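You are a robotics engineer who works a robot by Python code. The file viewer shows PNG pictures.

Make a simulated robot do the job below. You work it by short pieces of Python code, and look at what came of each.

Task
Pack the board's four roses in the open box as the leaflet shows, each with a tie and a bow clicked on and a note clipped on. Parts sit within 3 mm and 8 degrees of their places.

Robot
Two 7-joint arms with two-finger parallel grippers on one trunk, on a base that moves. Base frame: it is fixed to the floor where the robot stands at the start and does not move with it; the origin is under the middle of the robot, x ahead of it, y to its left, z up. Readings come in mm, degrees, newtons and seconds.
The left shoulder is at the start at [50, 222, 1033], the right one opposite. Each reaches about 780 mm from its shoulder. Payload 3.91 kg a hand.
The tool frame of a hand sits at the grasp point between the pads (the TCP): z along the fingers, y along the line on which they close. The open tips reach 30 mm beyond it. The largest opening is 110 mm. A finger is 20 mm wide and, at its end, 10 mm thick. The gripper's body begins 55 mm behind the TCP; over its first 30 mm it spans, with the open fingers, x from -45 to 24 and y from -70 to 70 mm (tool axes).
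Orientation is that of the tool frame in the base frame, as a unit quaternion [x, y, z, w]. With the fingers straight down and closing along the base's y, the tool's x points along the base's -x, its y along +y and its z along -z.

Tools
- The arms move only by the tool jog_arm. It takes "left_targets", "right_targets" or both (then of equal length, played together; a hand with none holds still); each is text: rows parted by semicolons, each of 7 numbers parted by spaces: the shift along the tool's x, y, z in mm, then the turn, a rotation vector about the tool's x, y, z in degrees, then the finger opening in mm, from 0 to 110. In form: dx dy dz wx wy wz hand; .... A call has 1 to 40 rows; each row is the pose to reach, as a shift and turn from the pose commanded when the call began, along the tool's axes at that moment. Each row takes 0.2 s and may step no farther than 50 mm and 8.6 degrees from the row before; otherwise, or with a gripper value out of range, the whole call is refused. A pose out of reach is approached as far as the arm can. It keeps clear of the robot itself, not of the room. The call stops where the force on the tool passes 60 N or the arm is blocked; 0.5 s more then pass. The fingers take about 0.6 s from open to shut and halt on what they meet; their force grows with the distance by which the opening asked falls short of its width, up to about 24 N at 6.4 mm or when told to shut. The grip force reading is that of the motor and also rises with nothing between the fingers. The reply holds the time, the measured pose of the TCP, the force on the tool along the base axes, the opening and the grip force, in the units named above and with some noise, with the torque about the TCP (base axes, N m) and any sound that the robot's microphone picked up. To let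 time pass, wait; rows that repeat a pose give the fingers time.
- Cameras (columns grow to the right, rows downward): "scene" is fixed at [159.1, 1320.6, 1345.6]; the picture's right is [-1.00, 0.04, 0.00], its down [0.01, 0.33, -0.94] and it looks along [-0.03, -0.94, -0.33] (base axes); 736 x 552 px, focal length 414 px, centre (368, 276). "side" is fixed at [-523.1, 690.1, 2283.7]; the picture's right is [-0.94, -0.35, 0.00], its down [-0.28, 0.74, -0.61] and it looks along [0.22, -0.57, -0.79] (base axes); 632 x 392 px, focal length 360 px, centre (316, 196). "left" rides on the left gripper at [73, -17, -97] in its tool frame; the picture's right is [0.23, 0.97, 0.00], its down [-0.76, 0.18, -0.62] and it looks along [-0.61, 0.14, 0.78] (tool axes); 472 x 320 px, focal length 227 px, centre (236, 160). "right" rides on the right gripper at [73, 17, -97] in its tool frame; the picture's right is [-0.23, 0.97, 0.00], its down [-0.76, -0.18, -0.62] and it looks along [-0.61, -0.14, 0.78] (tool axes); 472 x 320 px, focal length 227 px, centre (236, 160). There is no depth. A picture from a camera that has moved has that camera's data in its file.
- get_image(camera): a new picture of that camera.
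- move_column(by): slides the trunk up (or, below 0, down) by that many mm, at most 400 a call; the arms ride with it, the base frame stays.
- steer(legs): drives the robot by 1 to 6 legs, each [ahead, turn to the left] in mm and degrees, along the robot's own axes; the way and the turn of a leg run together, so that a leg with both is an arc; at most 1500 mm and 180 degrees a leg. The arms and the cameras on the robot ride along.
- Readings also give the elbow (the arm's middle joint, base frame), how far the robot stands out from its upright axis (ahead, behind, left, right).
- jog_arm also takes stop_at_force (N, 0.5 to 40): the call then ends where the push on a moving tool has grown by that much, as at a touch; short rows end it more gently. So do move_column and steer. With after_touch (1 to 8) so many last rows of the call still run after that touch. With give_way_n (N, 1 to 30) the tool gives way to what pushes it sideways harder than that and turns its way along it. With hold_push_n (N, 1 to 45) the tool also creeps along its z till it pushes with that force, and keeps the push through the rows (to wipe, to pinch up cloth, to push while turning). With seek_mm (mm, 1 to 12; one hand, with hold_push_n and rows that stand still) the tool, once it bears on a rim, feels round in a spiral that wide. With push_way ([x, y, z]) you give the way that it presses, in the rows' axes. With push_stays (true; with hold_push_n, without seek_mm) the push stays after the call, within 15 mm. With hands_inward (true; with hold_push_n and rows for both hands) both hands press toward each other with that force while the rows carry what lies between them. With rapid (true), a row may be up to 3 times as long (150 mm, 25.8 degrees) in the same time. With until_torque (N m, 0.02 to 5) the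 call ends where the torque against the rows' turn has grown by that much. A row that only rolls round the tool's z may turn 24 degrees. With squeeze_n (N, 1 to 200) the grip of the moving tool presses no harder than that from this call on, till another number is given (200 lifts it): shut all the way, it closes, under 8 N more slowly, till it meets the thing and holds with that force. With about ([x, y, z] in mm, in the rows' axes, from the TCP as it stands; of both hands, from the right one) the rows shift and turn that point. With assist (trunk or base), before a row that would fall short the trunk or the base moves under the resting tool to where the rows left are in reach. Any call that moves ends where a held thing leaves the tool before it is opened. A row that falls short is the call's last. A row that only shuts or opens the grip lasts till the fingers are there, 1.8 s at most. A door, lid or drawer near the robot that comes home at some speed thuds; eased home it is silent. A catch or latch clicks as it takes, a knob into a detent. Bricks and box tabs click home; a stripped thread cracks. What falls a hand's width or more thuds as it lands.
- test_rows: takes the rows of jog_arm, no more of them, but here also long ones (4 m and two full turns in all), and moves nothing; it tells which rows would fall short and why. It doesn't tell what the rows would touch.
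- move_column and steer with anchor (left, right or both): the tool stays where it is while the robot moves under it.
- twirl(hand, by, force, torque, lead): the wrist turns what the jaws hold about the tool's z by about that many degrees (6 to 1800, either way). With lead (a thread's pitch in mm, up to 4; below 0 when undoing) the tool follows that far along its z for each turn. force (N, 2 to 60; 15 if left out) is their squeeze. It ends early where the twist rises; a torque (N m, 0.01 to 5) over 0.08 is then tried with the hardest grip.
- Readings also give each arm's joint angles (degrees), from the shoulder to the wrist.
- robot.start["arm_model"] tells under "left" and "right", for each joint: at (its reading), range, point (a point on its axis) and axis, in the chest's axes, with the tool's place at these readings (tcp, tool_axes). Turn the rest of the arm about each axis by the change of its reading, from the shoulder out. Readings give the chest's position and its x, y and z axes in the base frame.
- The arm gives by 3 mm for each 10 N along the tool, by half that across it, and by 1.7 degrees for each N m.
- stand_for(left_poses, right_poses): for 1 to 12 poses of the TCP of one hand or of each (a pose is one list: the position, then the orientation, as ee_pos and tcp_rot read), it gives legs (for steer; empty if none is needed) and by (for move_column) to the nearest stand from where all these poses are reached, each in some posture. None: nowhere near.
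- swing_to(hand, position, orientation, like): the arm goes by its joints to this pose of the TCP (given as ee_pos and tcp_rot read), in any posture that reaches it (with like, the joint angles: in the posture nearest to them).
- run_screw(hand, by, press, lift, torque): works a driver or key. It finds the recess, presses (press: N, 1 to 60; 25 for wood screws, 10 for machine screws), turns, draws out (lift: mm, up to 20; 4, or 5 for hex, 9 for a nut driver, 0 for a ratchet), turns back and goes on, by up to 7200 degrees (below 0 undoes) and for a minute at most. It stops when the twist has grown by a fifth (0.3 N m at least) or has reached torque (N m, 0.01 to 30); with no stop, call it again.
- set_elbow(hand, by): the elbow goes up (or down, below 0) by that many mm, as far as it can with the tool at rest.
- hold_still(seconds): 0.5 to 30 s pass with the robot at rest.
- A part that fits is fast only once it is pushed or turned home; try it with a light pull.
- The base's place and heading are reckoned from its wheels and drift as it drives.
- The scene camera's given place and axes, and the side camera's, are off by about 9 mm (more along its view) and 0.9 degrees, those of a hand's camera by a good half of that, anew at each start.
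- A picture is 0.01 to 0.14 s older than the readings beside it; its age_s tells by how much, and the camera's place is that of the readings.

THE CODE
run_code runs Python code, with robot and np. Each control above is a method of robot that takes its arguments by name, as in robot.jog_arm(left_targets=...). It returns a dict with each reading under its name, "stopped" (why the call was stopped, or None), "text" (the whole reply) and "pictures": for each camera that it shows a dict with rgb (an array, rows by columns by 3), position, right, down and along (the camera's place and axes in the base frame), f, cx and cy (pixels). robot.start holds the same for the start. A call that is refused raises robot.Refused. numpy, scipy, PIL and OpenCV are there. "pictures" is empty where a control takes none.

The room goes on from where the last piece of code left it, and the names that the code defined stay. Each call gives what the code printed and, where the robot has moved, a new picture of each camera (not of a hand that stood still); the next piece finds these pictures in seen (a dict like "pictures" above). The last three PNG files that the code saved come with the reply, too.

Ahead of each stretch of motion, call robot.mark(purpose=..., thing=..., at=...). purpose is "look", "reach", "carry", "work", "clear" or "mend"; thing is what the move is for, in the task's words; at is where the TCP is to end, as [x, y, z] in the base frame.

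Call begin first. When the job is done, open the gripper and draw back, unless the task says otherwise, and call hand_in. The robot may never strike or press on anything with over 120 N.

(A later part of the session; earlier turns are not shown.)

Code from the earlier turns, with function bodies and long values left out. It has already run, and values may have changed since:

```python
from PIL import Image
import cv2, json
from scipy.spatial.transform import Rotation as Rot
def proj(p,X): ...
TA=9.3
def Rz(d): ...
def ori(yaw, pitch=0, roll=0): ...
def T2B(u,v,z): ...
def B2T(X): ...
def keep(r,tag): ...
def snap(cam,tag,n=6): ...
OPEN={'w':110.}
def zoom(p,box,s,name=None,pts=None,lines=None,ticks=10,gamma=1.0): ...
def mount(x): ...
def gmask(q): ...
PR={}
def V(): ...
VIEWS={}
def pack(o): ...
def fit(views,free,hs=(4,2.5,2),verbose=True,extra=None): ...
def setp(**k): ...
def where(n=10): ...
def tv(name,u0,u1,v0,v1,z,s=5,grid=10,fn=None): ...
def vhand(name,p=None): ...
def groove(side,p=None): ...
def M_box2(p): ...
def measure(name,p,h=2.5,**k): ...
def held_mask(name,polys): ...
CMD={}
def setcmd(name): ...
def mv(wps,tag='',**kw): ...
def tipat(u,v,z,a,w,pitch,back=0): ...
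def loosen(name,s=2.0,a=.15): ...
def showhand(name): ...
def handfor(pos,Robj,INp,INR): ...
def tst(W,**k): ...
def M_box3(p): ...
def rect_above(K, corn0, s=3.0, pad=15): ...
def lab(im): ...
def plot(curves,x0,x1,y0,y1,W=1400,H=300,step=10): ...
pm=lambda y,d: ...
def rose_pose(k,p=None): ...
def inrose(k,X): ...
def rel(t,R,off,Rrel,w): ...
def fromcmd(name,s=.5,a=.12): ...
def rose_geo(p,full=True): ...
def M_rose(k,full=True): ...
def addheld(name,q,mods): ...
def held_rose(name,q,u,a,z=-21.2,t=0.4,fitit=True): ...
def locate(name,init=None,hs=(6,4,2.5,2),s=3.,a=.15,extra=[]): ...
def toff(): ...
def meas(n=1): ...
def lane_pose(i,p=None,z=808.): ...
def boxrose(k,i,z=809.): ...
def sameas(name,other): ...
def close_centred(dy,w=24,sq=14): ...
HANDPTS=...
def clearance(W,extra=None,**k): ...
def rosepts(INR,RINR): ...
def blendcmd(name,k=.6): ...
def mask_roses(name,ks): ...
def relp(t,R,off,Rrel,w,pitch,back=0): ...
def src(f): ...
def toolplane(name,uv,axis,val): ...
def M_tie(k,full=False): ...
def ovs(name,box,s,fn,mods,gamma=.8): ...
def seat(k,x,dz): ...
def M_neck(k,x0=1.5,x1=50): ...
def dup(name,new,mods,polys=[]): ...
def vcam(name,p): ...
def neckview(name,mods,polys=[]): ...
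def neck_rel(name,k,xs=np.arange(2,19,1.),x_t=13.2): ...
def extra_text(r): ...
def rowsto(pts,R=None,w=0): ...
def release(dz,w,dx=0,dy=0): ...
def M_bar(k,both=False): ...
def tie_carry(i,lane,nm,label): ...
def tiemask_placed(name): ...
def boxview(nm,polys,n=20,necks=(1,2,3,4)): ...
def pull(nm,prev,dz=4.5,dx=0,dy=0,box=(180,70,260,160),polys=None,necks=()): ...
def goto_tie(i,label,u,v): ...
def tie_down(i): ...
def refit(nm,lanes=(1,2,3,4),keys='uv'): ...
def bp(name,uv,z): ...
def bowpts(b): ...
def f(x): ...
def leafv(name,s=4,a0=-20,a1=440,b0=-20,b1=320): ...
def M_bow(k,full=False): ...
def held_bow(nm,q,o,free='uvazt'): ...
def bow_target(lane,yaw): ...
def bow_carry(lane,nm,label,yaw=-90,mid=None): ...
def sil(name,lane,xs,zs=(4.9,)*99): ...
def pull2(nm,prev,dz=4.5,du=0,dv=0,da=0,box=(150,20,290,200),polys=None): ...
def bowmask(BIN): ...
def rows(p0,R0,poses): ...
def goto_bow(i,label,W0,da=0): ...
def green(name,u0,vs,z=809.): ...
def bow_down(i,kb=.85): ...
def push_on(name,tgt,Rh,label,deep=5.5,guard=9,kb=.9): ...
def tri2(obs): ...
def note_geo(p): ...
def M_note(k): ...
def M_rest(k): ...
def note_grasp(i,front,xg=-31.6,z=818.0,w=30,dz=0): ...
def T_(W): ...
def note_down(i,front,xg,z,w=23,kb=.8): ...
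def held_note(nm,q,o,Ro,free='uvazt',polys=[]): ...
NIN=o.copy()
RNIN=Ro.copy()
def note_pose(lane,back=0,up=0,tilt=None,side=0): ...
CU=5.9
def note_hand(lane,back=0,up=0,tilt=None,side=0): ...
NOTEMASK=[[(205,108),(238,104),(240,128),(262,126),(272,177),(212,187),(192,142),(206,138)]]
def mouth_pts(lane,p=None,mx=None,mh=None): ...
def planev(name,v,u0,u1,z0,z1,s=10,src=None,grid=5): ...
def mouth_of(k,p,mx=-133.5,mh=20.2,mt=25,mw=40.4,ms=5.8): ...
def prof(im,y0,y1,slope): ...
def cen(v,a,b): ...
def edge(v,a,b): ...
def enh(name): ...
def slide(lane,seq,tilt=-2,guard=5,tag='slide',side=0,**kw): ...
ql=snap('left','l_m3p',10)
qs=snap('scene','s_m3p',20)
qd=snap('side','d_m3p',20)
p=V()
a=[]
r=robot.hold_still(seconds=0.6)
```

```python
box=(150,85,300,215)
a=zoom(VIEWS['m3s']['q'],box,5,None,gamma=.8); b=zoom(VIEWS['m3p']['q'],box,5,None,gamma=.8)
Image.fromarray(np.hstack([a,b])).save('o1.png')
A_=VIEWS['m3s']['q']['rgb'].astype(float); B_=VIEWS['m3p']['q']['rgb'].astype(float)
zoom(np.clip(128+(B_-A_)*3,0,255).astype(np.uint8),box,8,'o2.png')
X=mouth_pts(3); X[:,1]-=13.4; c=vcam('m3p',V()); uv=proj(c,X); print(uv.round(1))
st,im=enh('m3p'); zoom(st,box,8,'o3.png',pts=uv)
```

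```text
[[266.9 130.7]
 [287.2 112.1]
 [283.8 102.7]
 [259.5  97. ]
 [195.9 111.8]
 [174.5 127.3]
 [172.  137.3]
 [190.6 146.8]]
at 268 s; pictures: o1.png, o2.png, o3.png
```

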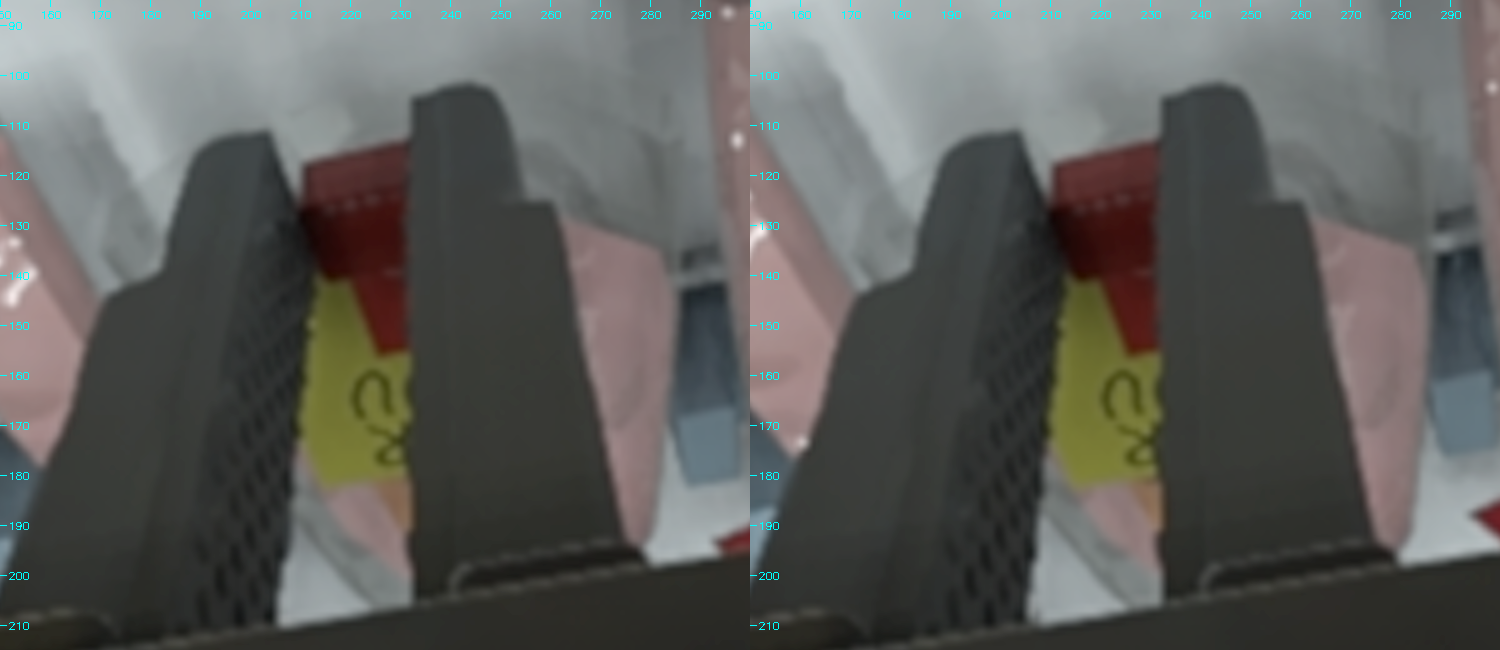

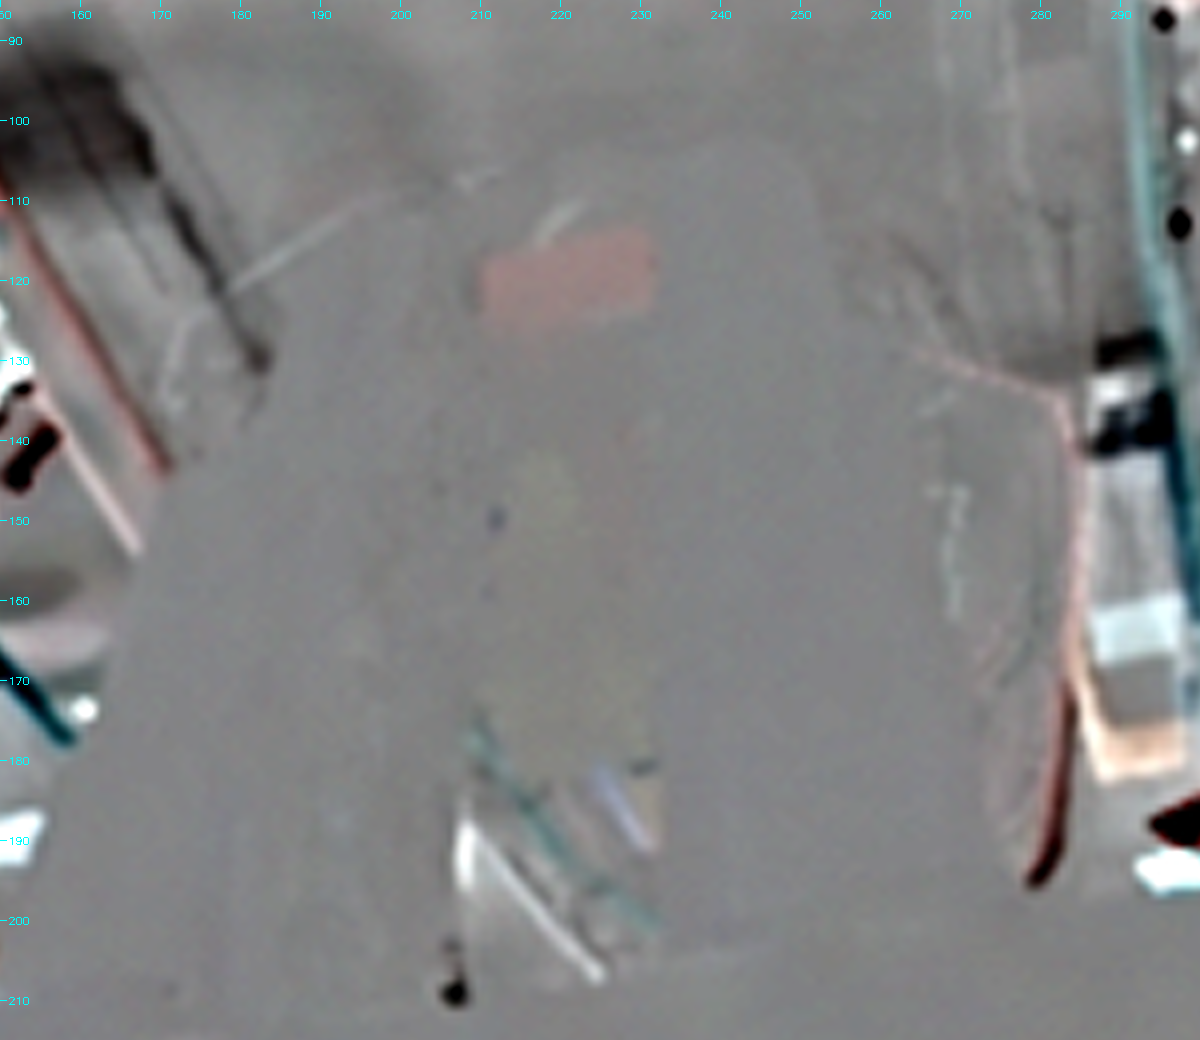

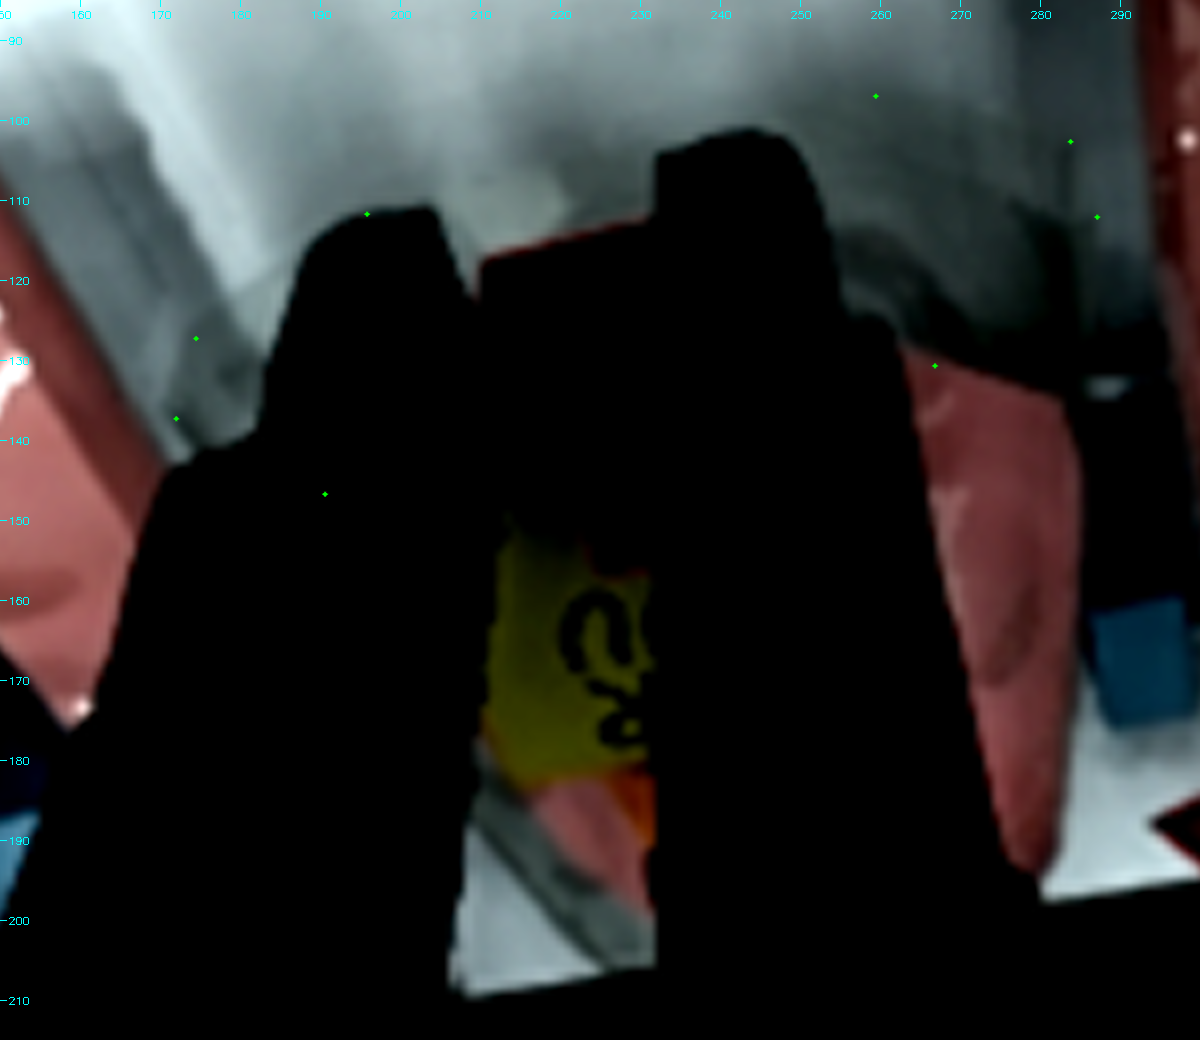

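```python
r=slide(3,[(-13,-1),(-14,-1),(-15,-1),(-16,-1),(-17,-1)],tilt=-1.5,guard=5,tag='push')
q=boxview('m3q',NOTEMASK,30); fit(['m3q'],['m3q_.'],hs=(4,2.5,1.8,1.5)); showhand('m3q')
box=(150,85,300,215)
a=zoom(VIEWS['m3p']['q'],box,5,None,gamma=.8); b=zoom(VIEWS['m3q']['q'],box,5,None,gamma=.8)
Image.fromarray(np.hstack([a,b])).save('o1.png')
A_=VIEWS['m3p']['q']['rgb'].astype(float); B_=VIEWS['m3q']['q']['rgb'].astype(float)
zoom(np.clip(128+(B_-A_)*3,0,255).astype(np.uint8),box,8,'o2.png')
```

```text
push | stopped: None | t 269.7
  R [574.7, -238.7, 860.5] [0.652, 0.756, -0.038, 0.044] F [0.0, 1.3, 0.1] T [0.01, -0.02, 0.04] w 14.9 g 24.0 q [70.7, 109.8, -98.0, 123.2, -104.1, 69.6, -41.1]
['stops so far: 1']
   at u,v,z [ 124.72 -326.07  859.87] yaw -90.77 pitch 6.66 roll -0.04

  m3q 110 med|e| 0.19 [ 0.31 -1.04 -0.19 -0.08 -0.04  0.02]
m3q hand [ 124.87 -327.15  859.68] yaw -90.75 pitch 6.74 roll -0.01  cmd [ 124.82 -326.15  859.9 ]
at 270 s; pictures: scene, right, side, o1.png, o2.png
```

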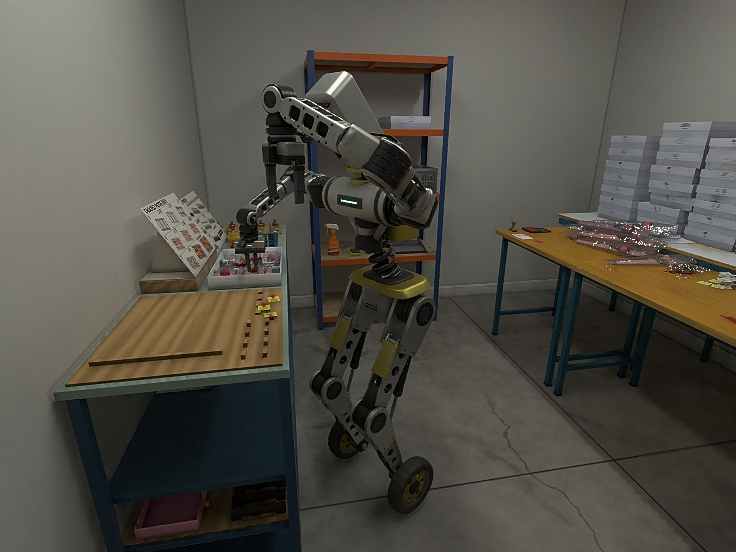

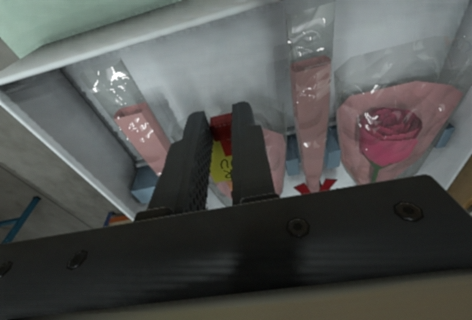

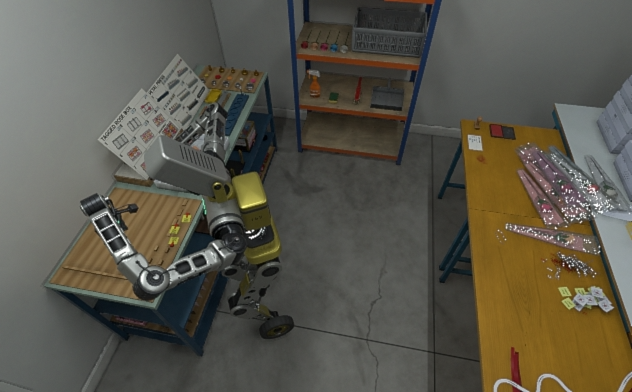

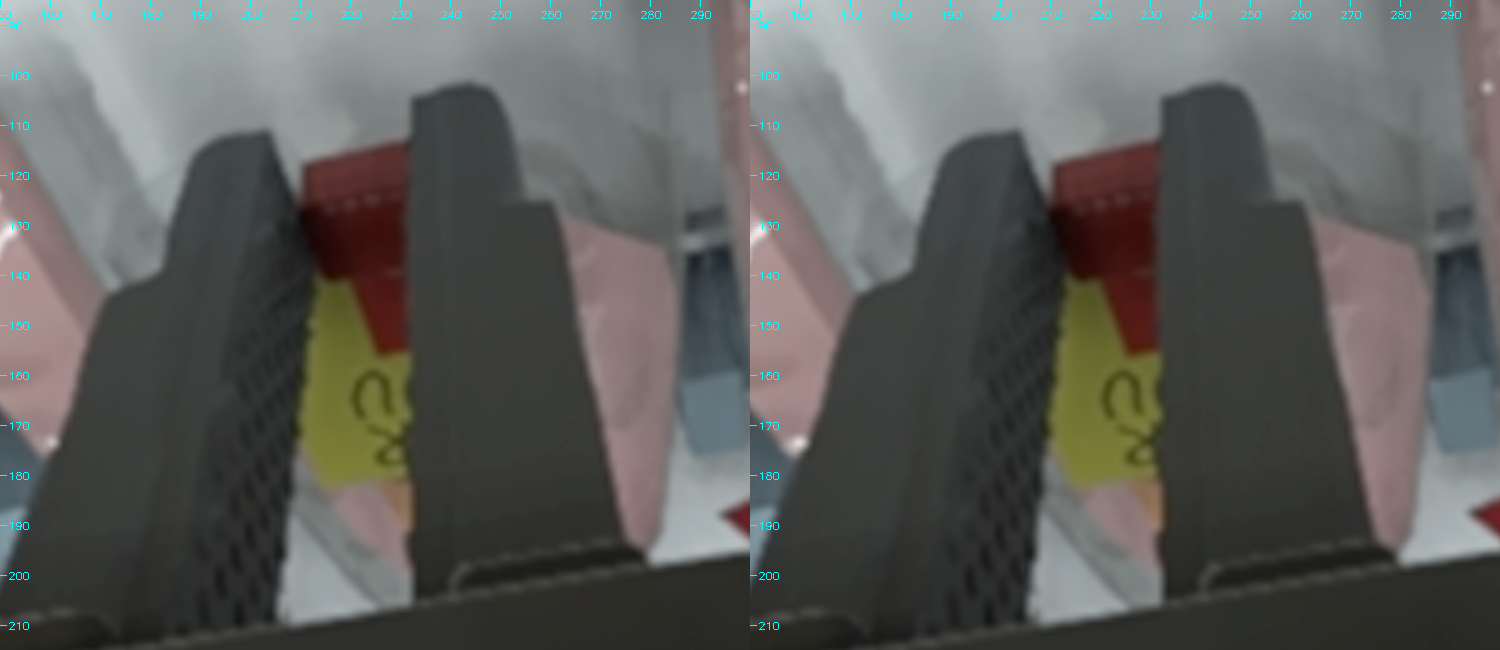

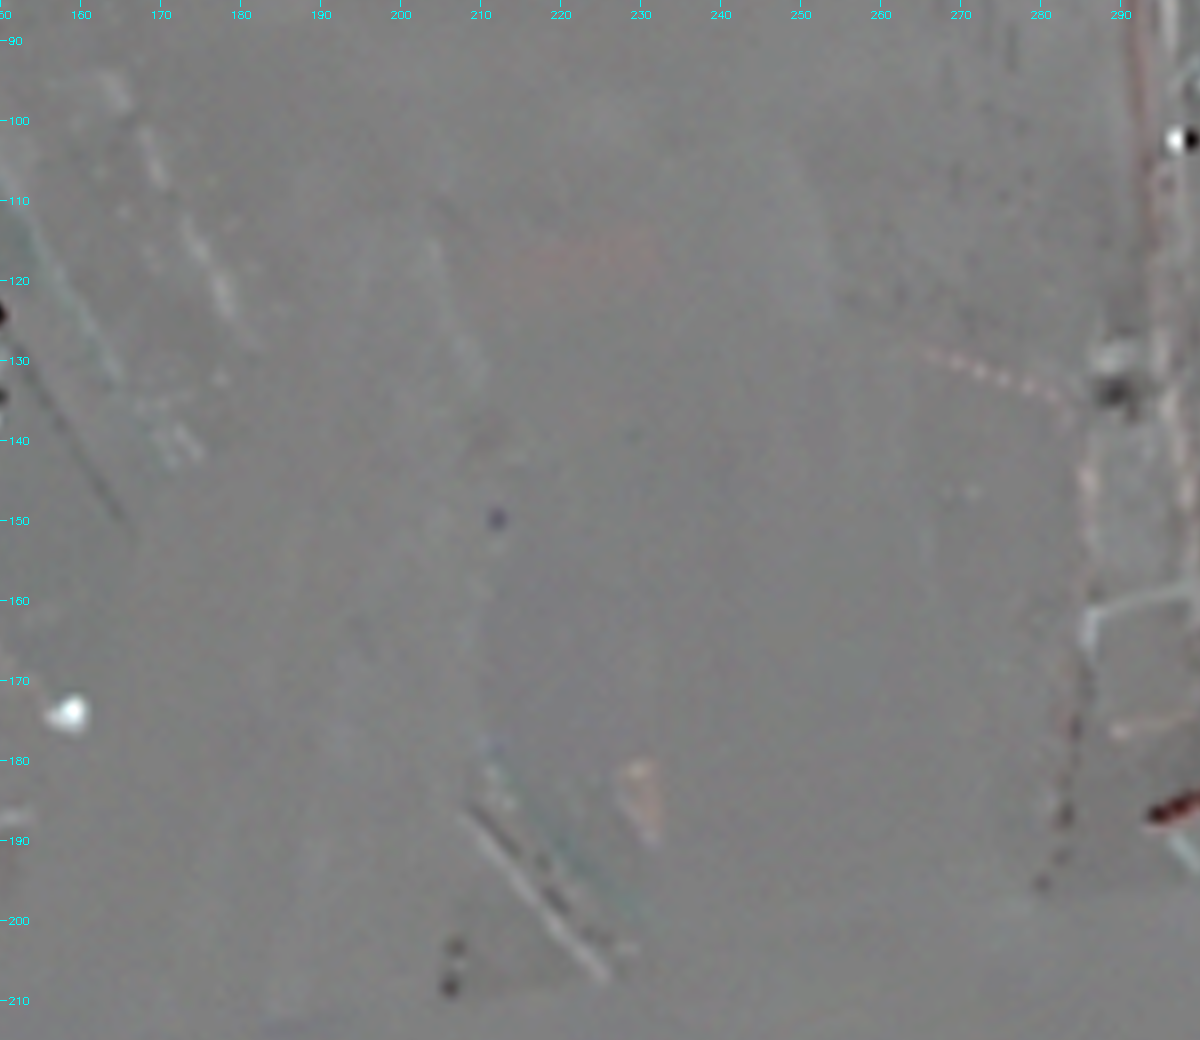

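```python
INBOX=['b','G','J','q1','q2','q3','q4']
def shift_box(du,dv,da=0):
    p=V(); c0=np.array([p['bu'],p['bv'],0])
    for k in INBOX:
        x=Rz(da)@(np.array([p[k+'u'],p[k+'v'],0])-c0)+c0+[du,dv,0]; setp(**{k+'u':x[0],k+'v':x[1],k+'a':p[k+'a']+da})
def reset_view(nm):
    for i in range(6): PR['%s_%d'%(nm,i)][0]=0
def remask(nm,polys):
    VIEWS[nm]['mask']=gmask(VIEWS[nm]['q']); mask_roses(nm,['q1','q2','q3','q4']); held_mask(nm,list(polys)+tiemask_placed(nm))
setp(q3v=-469.6)
shift_box(0,-7.5); reset_view('m3q'); remask('m3q',NOTEMASK); loosen('m3q',2.5,.15)
fit(['m3q'],['m3q_.'],hs=(5,4,2.5,1.8,1.5)); showhand('m3q')
ovs('m3q',(0,0,472,230),2.9,'o1.png',['box','J'])
```

```text
m3q 163 med|e| 0.18 [ 0.04  0.11 -0.16  0.04 -0.11 -0.17]
m3q hand [ 124.78 -325.97  859.71] yaw -90.96 pitch 6.64 roll 0.07  cmd [ 124.82 -326.15  859.9 ]
at 270 s; pictures: o1.png
```

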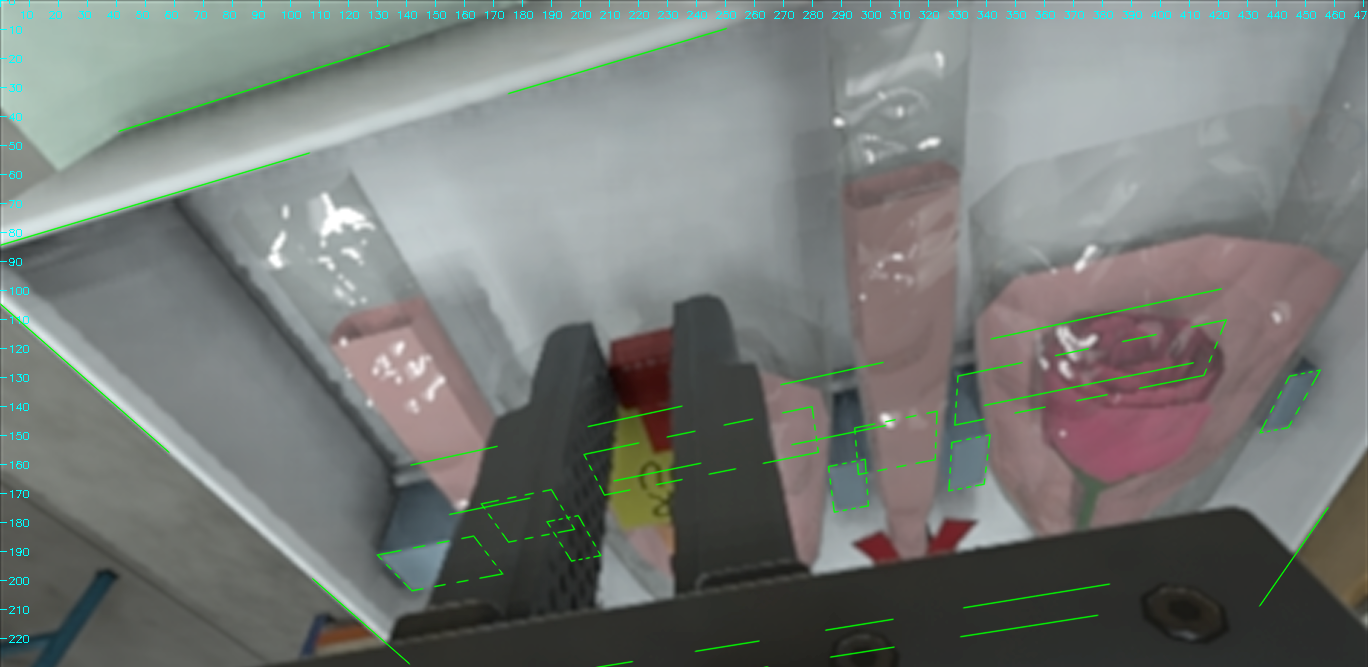

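```python
shift_box(0,0,0.15)
p=V()
def place_hand(lane,d,up=0,tilt=0,du=0):
    """hand pose with the block's front face d mm from the box's centre line, on the lane's nominal line"""
    p=V(); Rb=Rz(p['ba']); sg=1 if lane in(1,3) else -1; lu={1:87.1,2:29.05,3:-29.05,4:-87.1}[lane]+.4+du
    m=np.array([p['bu'],p['bv'],809+p['mh']+up])+Rb@[lu,sg*d,0]; Rn=Rz(p['ba']-90*sg)@Rot.from_euler('y',tilt,degrees=True).as_matrix()
    return handfor(m-Rn@[-p['nh']+p['Nx0'],0,CU],Rn,NIN,RNIN)
def where_note(nm):
    p=V(); hp_,R=vhand(nm); Rn=R@RNIN; m=hp_+R@NIN+Rn@[-p['nh']+p['Nx0'],0,CU]; x=Rz(-p['ba'])@(m-[p['bu'],p['bv'],0]); e=Rot.from_matrix(Rz(-p['ba'])@Rn).as_euler('ZYX',degrees=True)
    print('  block front in box: u %.2f v %.2f z %.2f  yaw %.2f tilt %.2f roll %.2f'%(*x,*e)); return x
reset_view('m3q'); fit(['m3q'],['m3q_.'],hs=(2.5,1.8,1.5)); where_note('m3q')
blendcmd('m3q',.6)
ps=[place_hand(3,134.5,-.6,-1.3,.8),place_hand(3,136,-.4,-1,.5),place_hand(3,137.5,-.3,-.7,.3)]
robot.mark(purpose='work',thing='first note',at=[float(x) for x in ps[-1][0]])
r=robot.jog_arm(right_targets=rows(CMD['p'],CMD['R'],ps)); CMD['p'],CMD['R']=ps[-1][:2]; keep(r,'pull'); extra_text(r); where()
q=boxview('m3u',NOTEMASK,20); fit(['m3u'],['m3u_.'],hs=(4,2.5,1.8,1.5)); showhand('m3u'); where_note('m3u')
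def cmpv(a_,b_,box=(150,85,300,215)):
    s=750//(box[2]-box[0]); Image.fromarray(np.hstack([zoom(VIEWS[a_]['q'],box,s,None,gamma=.8),zoom(VIEWS[b_]['q'],box,s,None,gamma=.8)])).save('o1.png')
    zoom(np.clip(128+(VIEWS[b_]['G']-VIEWS[a_]['G'])*3,0,255).astype(np.uint8),box,1200//(box[2]-box[0]),'o2.png')
cmpv('m3q','m3u')
```

```text
m3q 162 med|e| 0.13 [-0.33 -0.11 -0.24  0.05 -0.07 -0.1 ]
  block front in box: u -27.94 v 133.28 z 828.52  yaw -90.74 tilt -1.70 roll -0.09
pull | stopped: None | t 270.5
  R [572.9, -236.3, 860.1] [0.648, 0.76, -0.032, 0.039] F [0.7, 0.0, 0.3] T [-0.02, -0.02, 0.01] w 14.9 g 24.0 q [70.7, 110.1, -98.0, 123.6, -103.9, 68.9, -41.8]
['stops so far: 1']
   at u,v,z [ 123.94 -323.19  860.23] yaw -90.10 pitch 5.83 roll 0.13

  m3u 175 med|e| 0.13 [-0.2  -0.34 -0.14 -0.   -0.02 -0.02]
m3u hand [ 123.69 -323.49  860.09] yaw -90.12 pitch 5.84 roll 0.15  cmd [ 123.72 -322.45  860.38]
  block front in box: u -28.37 v 136.33 z 828.77  yaw -89.97 tilt -0.91 roll 0.02
at 271 s; pictures: scene, side, o1.png, o2.png
```

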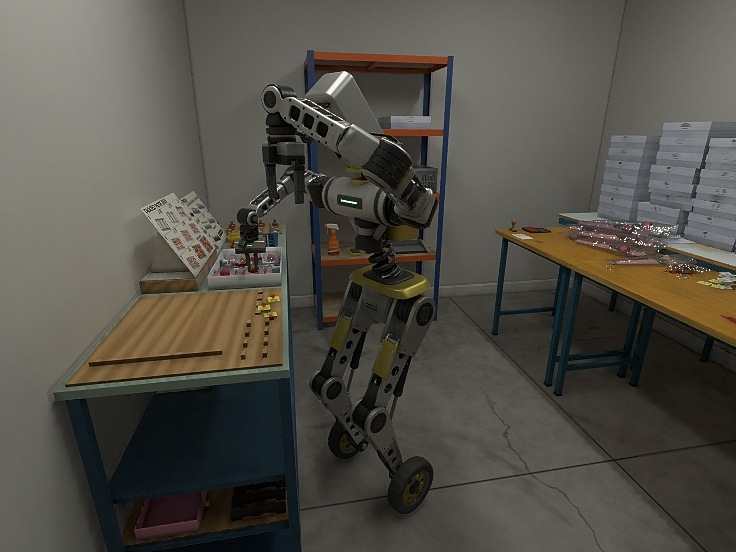

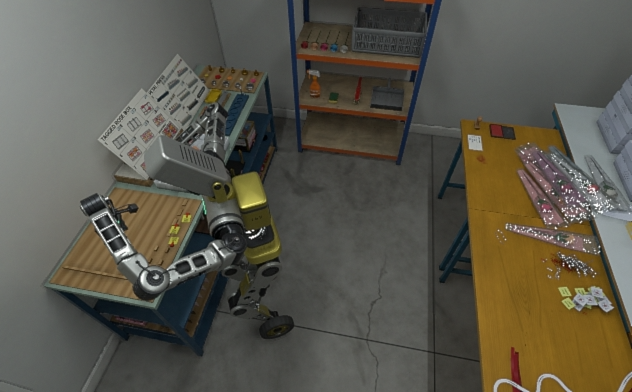

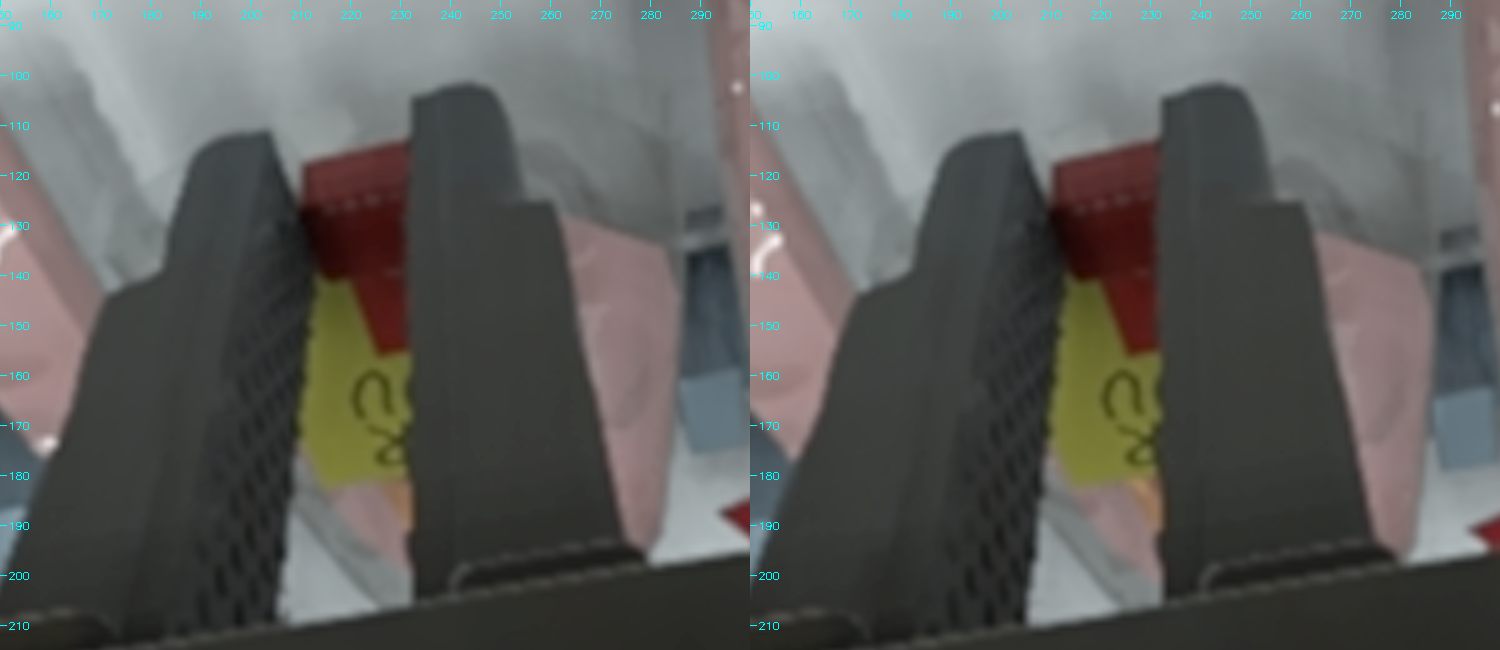

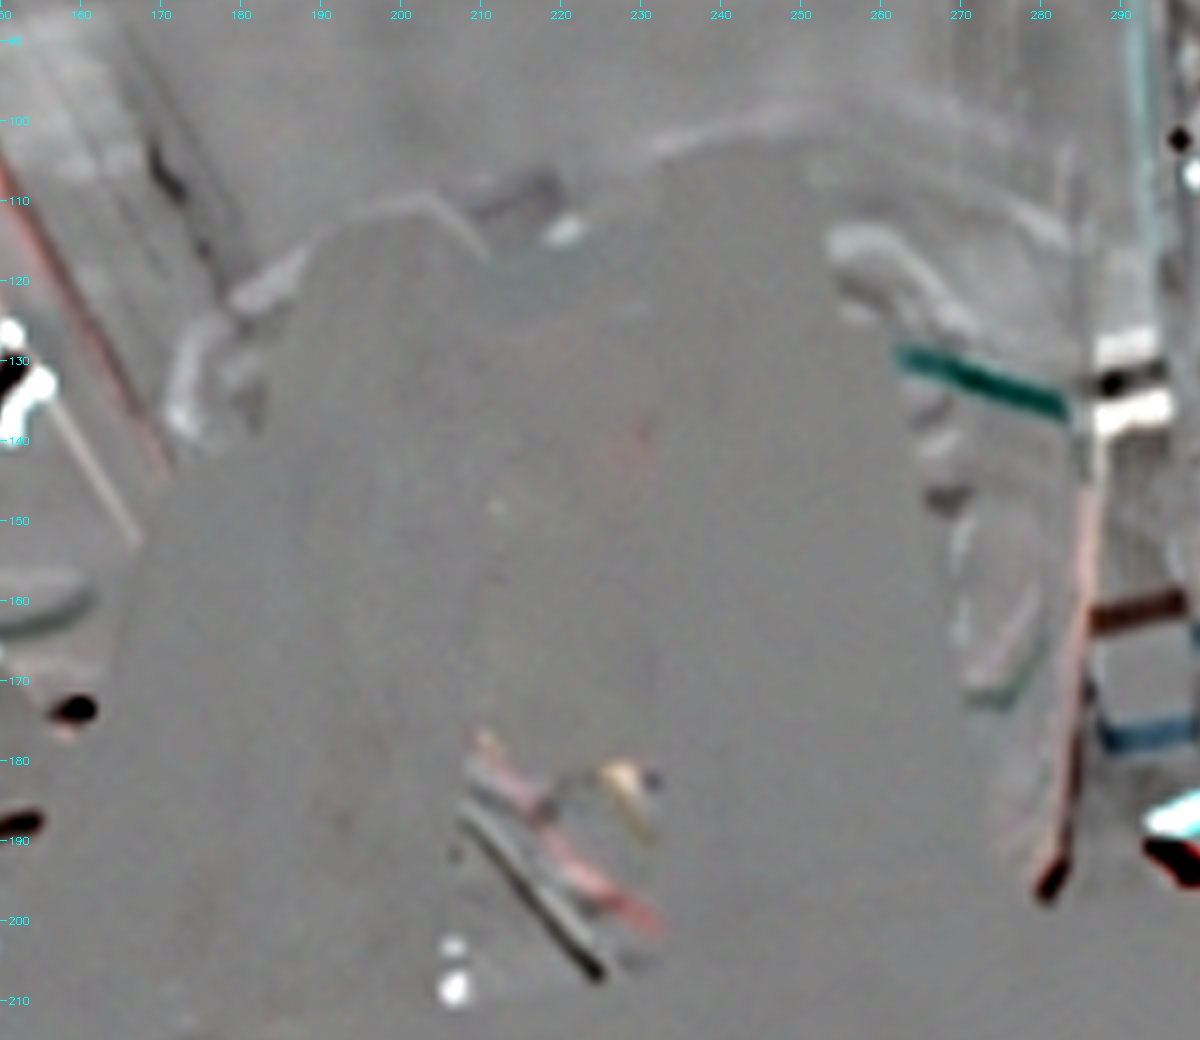

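```python
p=V(); mp,mr=mount(np.array([p['mr%d'%i] for i in range(6)])); print(mp,mr, toff())
def toolplane(q,x,y0,y1,z0,z1,s=14):
    c=dict(position=mp,right=mr[:,0],down=mr[:,1],along=mr[:,2],f=q['f'],cx=q['cx'],cy=q['cy'])
    Y,Z=np.meshgrid(y0+(np.arange(int((y1-y0)*s))+.5)/s,z0+(np.arange(int((z1-z0)*s))+.5)/s)
    uv=proj(c,np.c_[np.full(Y.size,x),Y.ravel(),Z.ravel()])-.5
    im=cv2.remap(q['rgb'],uv[:,0].reshape(Y.shape).astype(np.float32),uv[:,1].reshape(Y.shape).astype(np.float32),cv2.INTER_CUBIC); im=(255*(im/255.)**.55).astype(np.uint8)
    for gy in np.arange(np.ceil(y0/5)*5,y1,5):
        cv2.putText(im,'%d'%gy,(int((gy-y0)*s)-8,12),0,.4,(0,255,0),1)
        for gz in np.arange(np.ceil(z0/5)*5,z1,5): cv2.circle(im,(int((gy-y0)*s),int((gz-z0)*s)),1,(0,255,0),-1)
    for gz in np.arange(np.ceil(z0/5)*5,z1,5): cv2.putText(im,'%d'%gz,(2,int((gz-z0)*s)+4),0,.4,(0,255,0),1)
    return im
Image.fromarray(toolplane(VIEWS['m3u']['q'],10,-35,35,-30,42)).save('o1.png')
print(HANDPTS)
```

```text
[ 62.85  21.49 -88.76] [[-0.23 -0.76 -0.61]
 [ 0.97 -0.19 -0.13]
 [-0.01 -0.63  0.78]] [1.73 0.54 0.4 ]
[[ -45.  -70.  -55.]
 [ -45.   70.  -55.]
 [  24.  -70.  -55.]
 [  24.   70.  -55.]
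 [  95.   -5. -115.]
 [  95.   -5.  -75.]
 [  95.   45. -115.]
 [  95.   45.  -75.]
 [ -10.  -25.   30.]
 [ -10.   25.   30.]
 [  10.  -25.   30.]
 [  10.   25.   30.]]
at 271 s; pictures: o1.png
```

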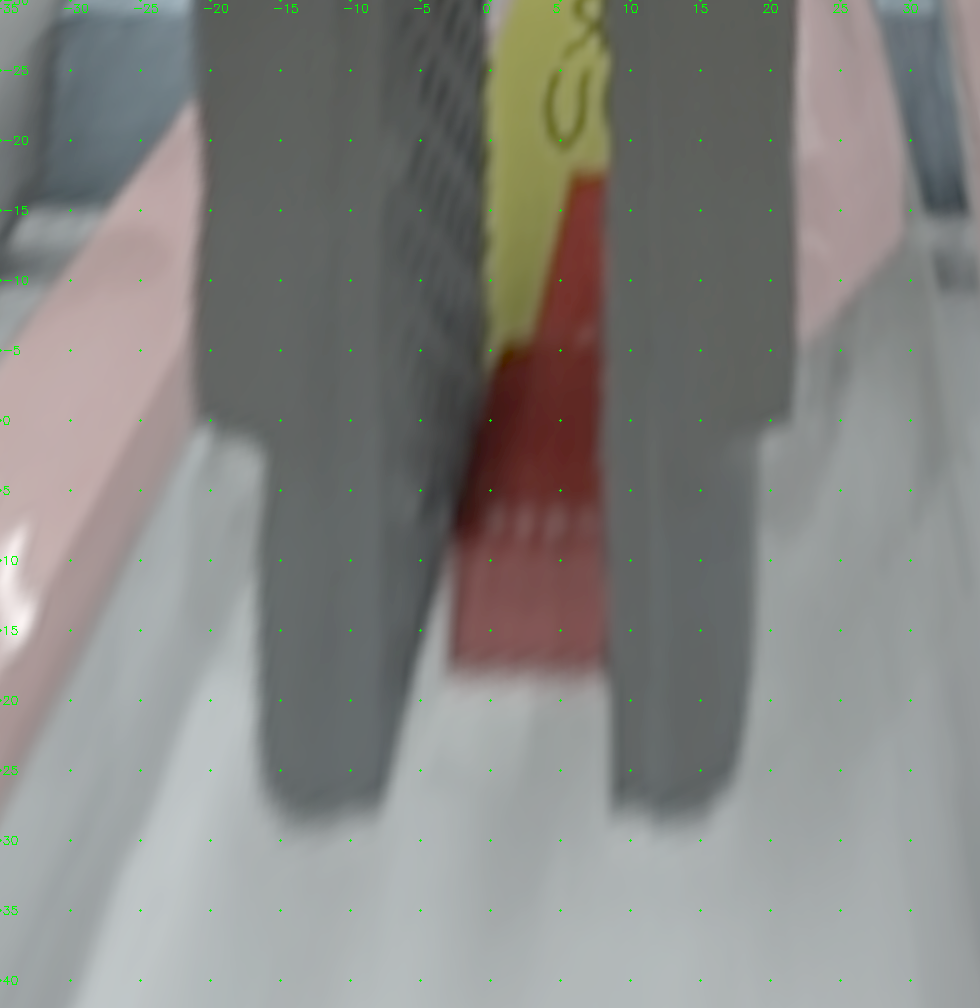

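```python
LU={1:87.1,2:29.05,3:-29.05,4:-87.1}; TIP=33.6
def boxpt(lu,lv,z):
    p=V(); return np.array([p['bu'],p['bv'],z])+Rz(p['ba'])@[lu,lv,0]
def tip_pose(lu,lv,z,yaw,w,pitch=0):
    """hand pose that puts the fingertips' middle at this box-frame point"""
    p=V(); R=ori(TA+p['ba']+yaw,pitch); return (T2B(*boxpt(lu,lv,z))-R@[0,-.6,TIP],R,w)
def tip_now(hp_=None,R=None):
    p=V(); x=B2T(CMD['p']+CMD['R']@[0,-.6,TIP]) if hp_ is None else hp_+R@[0,-.6,TIP]; return Rz(-p['ba'])@(x-[p['bu'],p['bv'],0])
blendcmd('m3u',.7); print(tip_now())
h0=place_hand(3,133.4,-.4,-.9,.3); t0=Rz(-V()['ba'])@(B2T(h0[0]+h0[1]@[0,-.6,TIP])-[V()['bu'],V()['bv'],0]); print(t0)
lu=-28.4
ps=[h0,h0,(h0[0],h0[1],20)]
for lv,z,yaw,pt in[(t0[1]+6,t0[2],-90,5),(t0[1]+14,t0[2]-1,-90,3),(t0[1]+21,t0[2]-2.5,-86,1.5),(t0[1]+24.5,823,-78.5,.5)]+[(171.5,z,y,0) for z,y in zip(np.r_[822,821.3,[821]*8],np.linspace(-70.5,0,10))]:
    ps.append(tip_pose(lu,lv,z,yaw,20,pt))
t=rows(CMD['p'],CMD['R'],ps); print(robot.test_rows(right_targets=t)['text'][:400]); print(B2T(ps[-1][0]))
```

```text
[-28.43 148.85 826.74]
[-28.41 145.52 826.8 ]
every row is in reach
[ 123.19 -303.26  854.6 ]
at 271 s; pictures: scene, side
```

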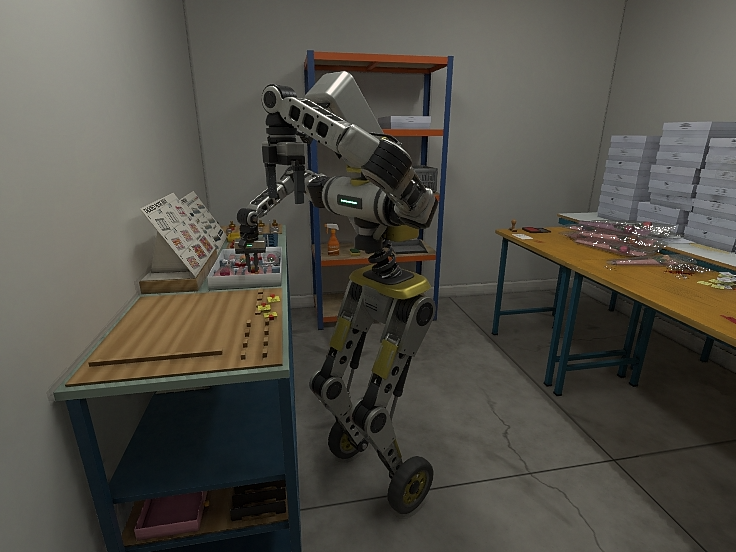

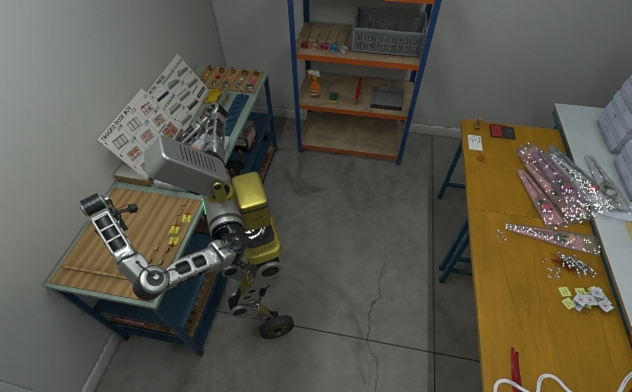

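```python
robot.mark(purpose='work',thing='first note',at=[float(x) for x in h0[0]])
r=robot.jog_arm(right_targets=rows(CMD['p'],CMD['R'],ps[:3])); CMD['p'],CMD['R']=h0[:2]; OPEN['w']=20; keep(r,'in'); extra_text(r)
q=boxview('m3r',NOTEMASK,12); fit(['m3r'],['m3r_.'],hs=(4,2.5,1.8,1.5)); showhand('m3r'); where_note('m3r'); cmpv('m3q','m3r')
```

```text
in | stopped: None | t 271.4
  R [572.7, -238.4, 859.7] [0.648, 0.76, -0.031, 0.039] F [0.1, 0.4, 0.3] T [-0.04, 0.0, -0.02] w 20.2 g 0.1 q [70.6, 110.5, -98.0, 123.3, -103.6, 68.6, -42.4]
['right_mean force: [0.1, -0.16, 0.11]', 'stops so far: 1']

  m3r 161 med|e| 0.16 [ 0.47  0.16 -0.09 -0.   -0.03 -0.03]
m3r hand [ 124.38 -326.35  860.35] yaw -90.14 pitch 5.75 roll 0.14  cmd [ 123.72 -326.44  860.22]
  block front in box: u -27.68 v 133.52 z 829.01  yaw -90.00 tilt -0.83 roll 0.01
at 271 s; pictures: scene, right, side, o1.png, o2.png
```

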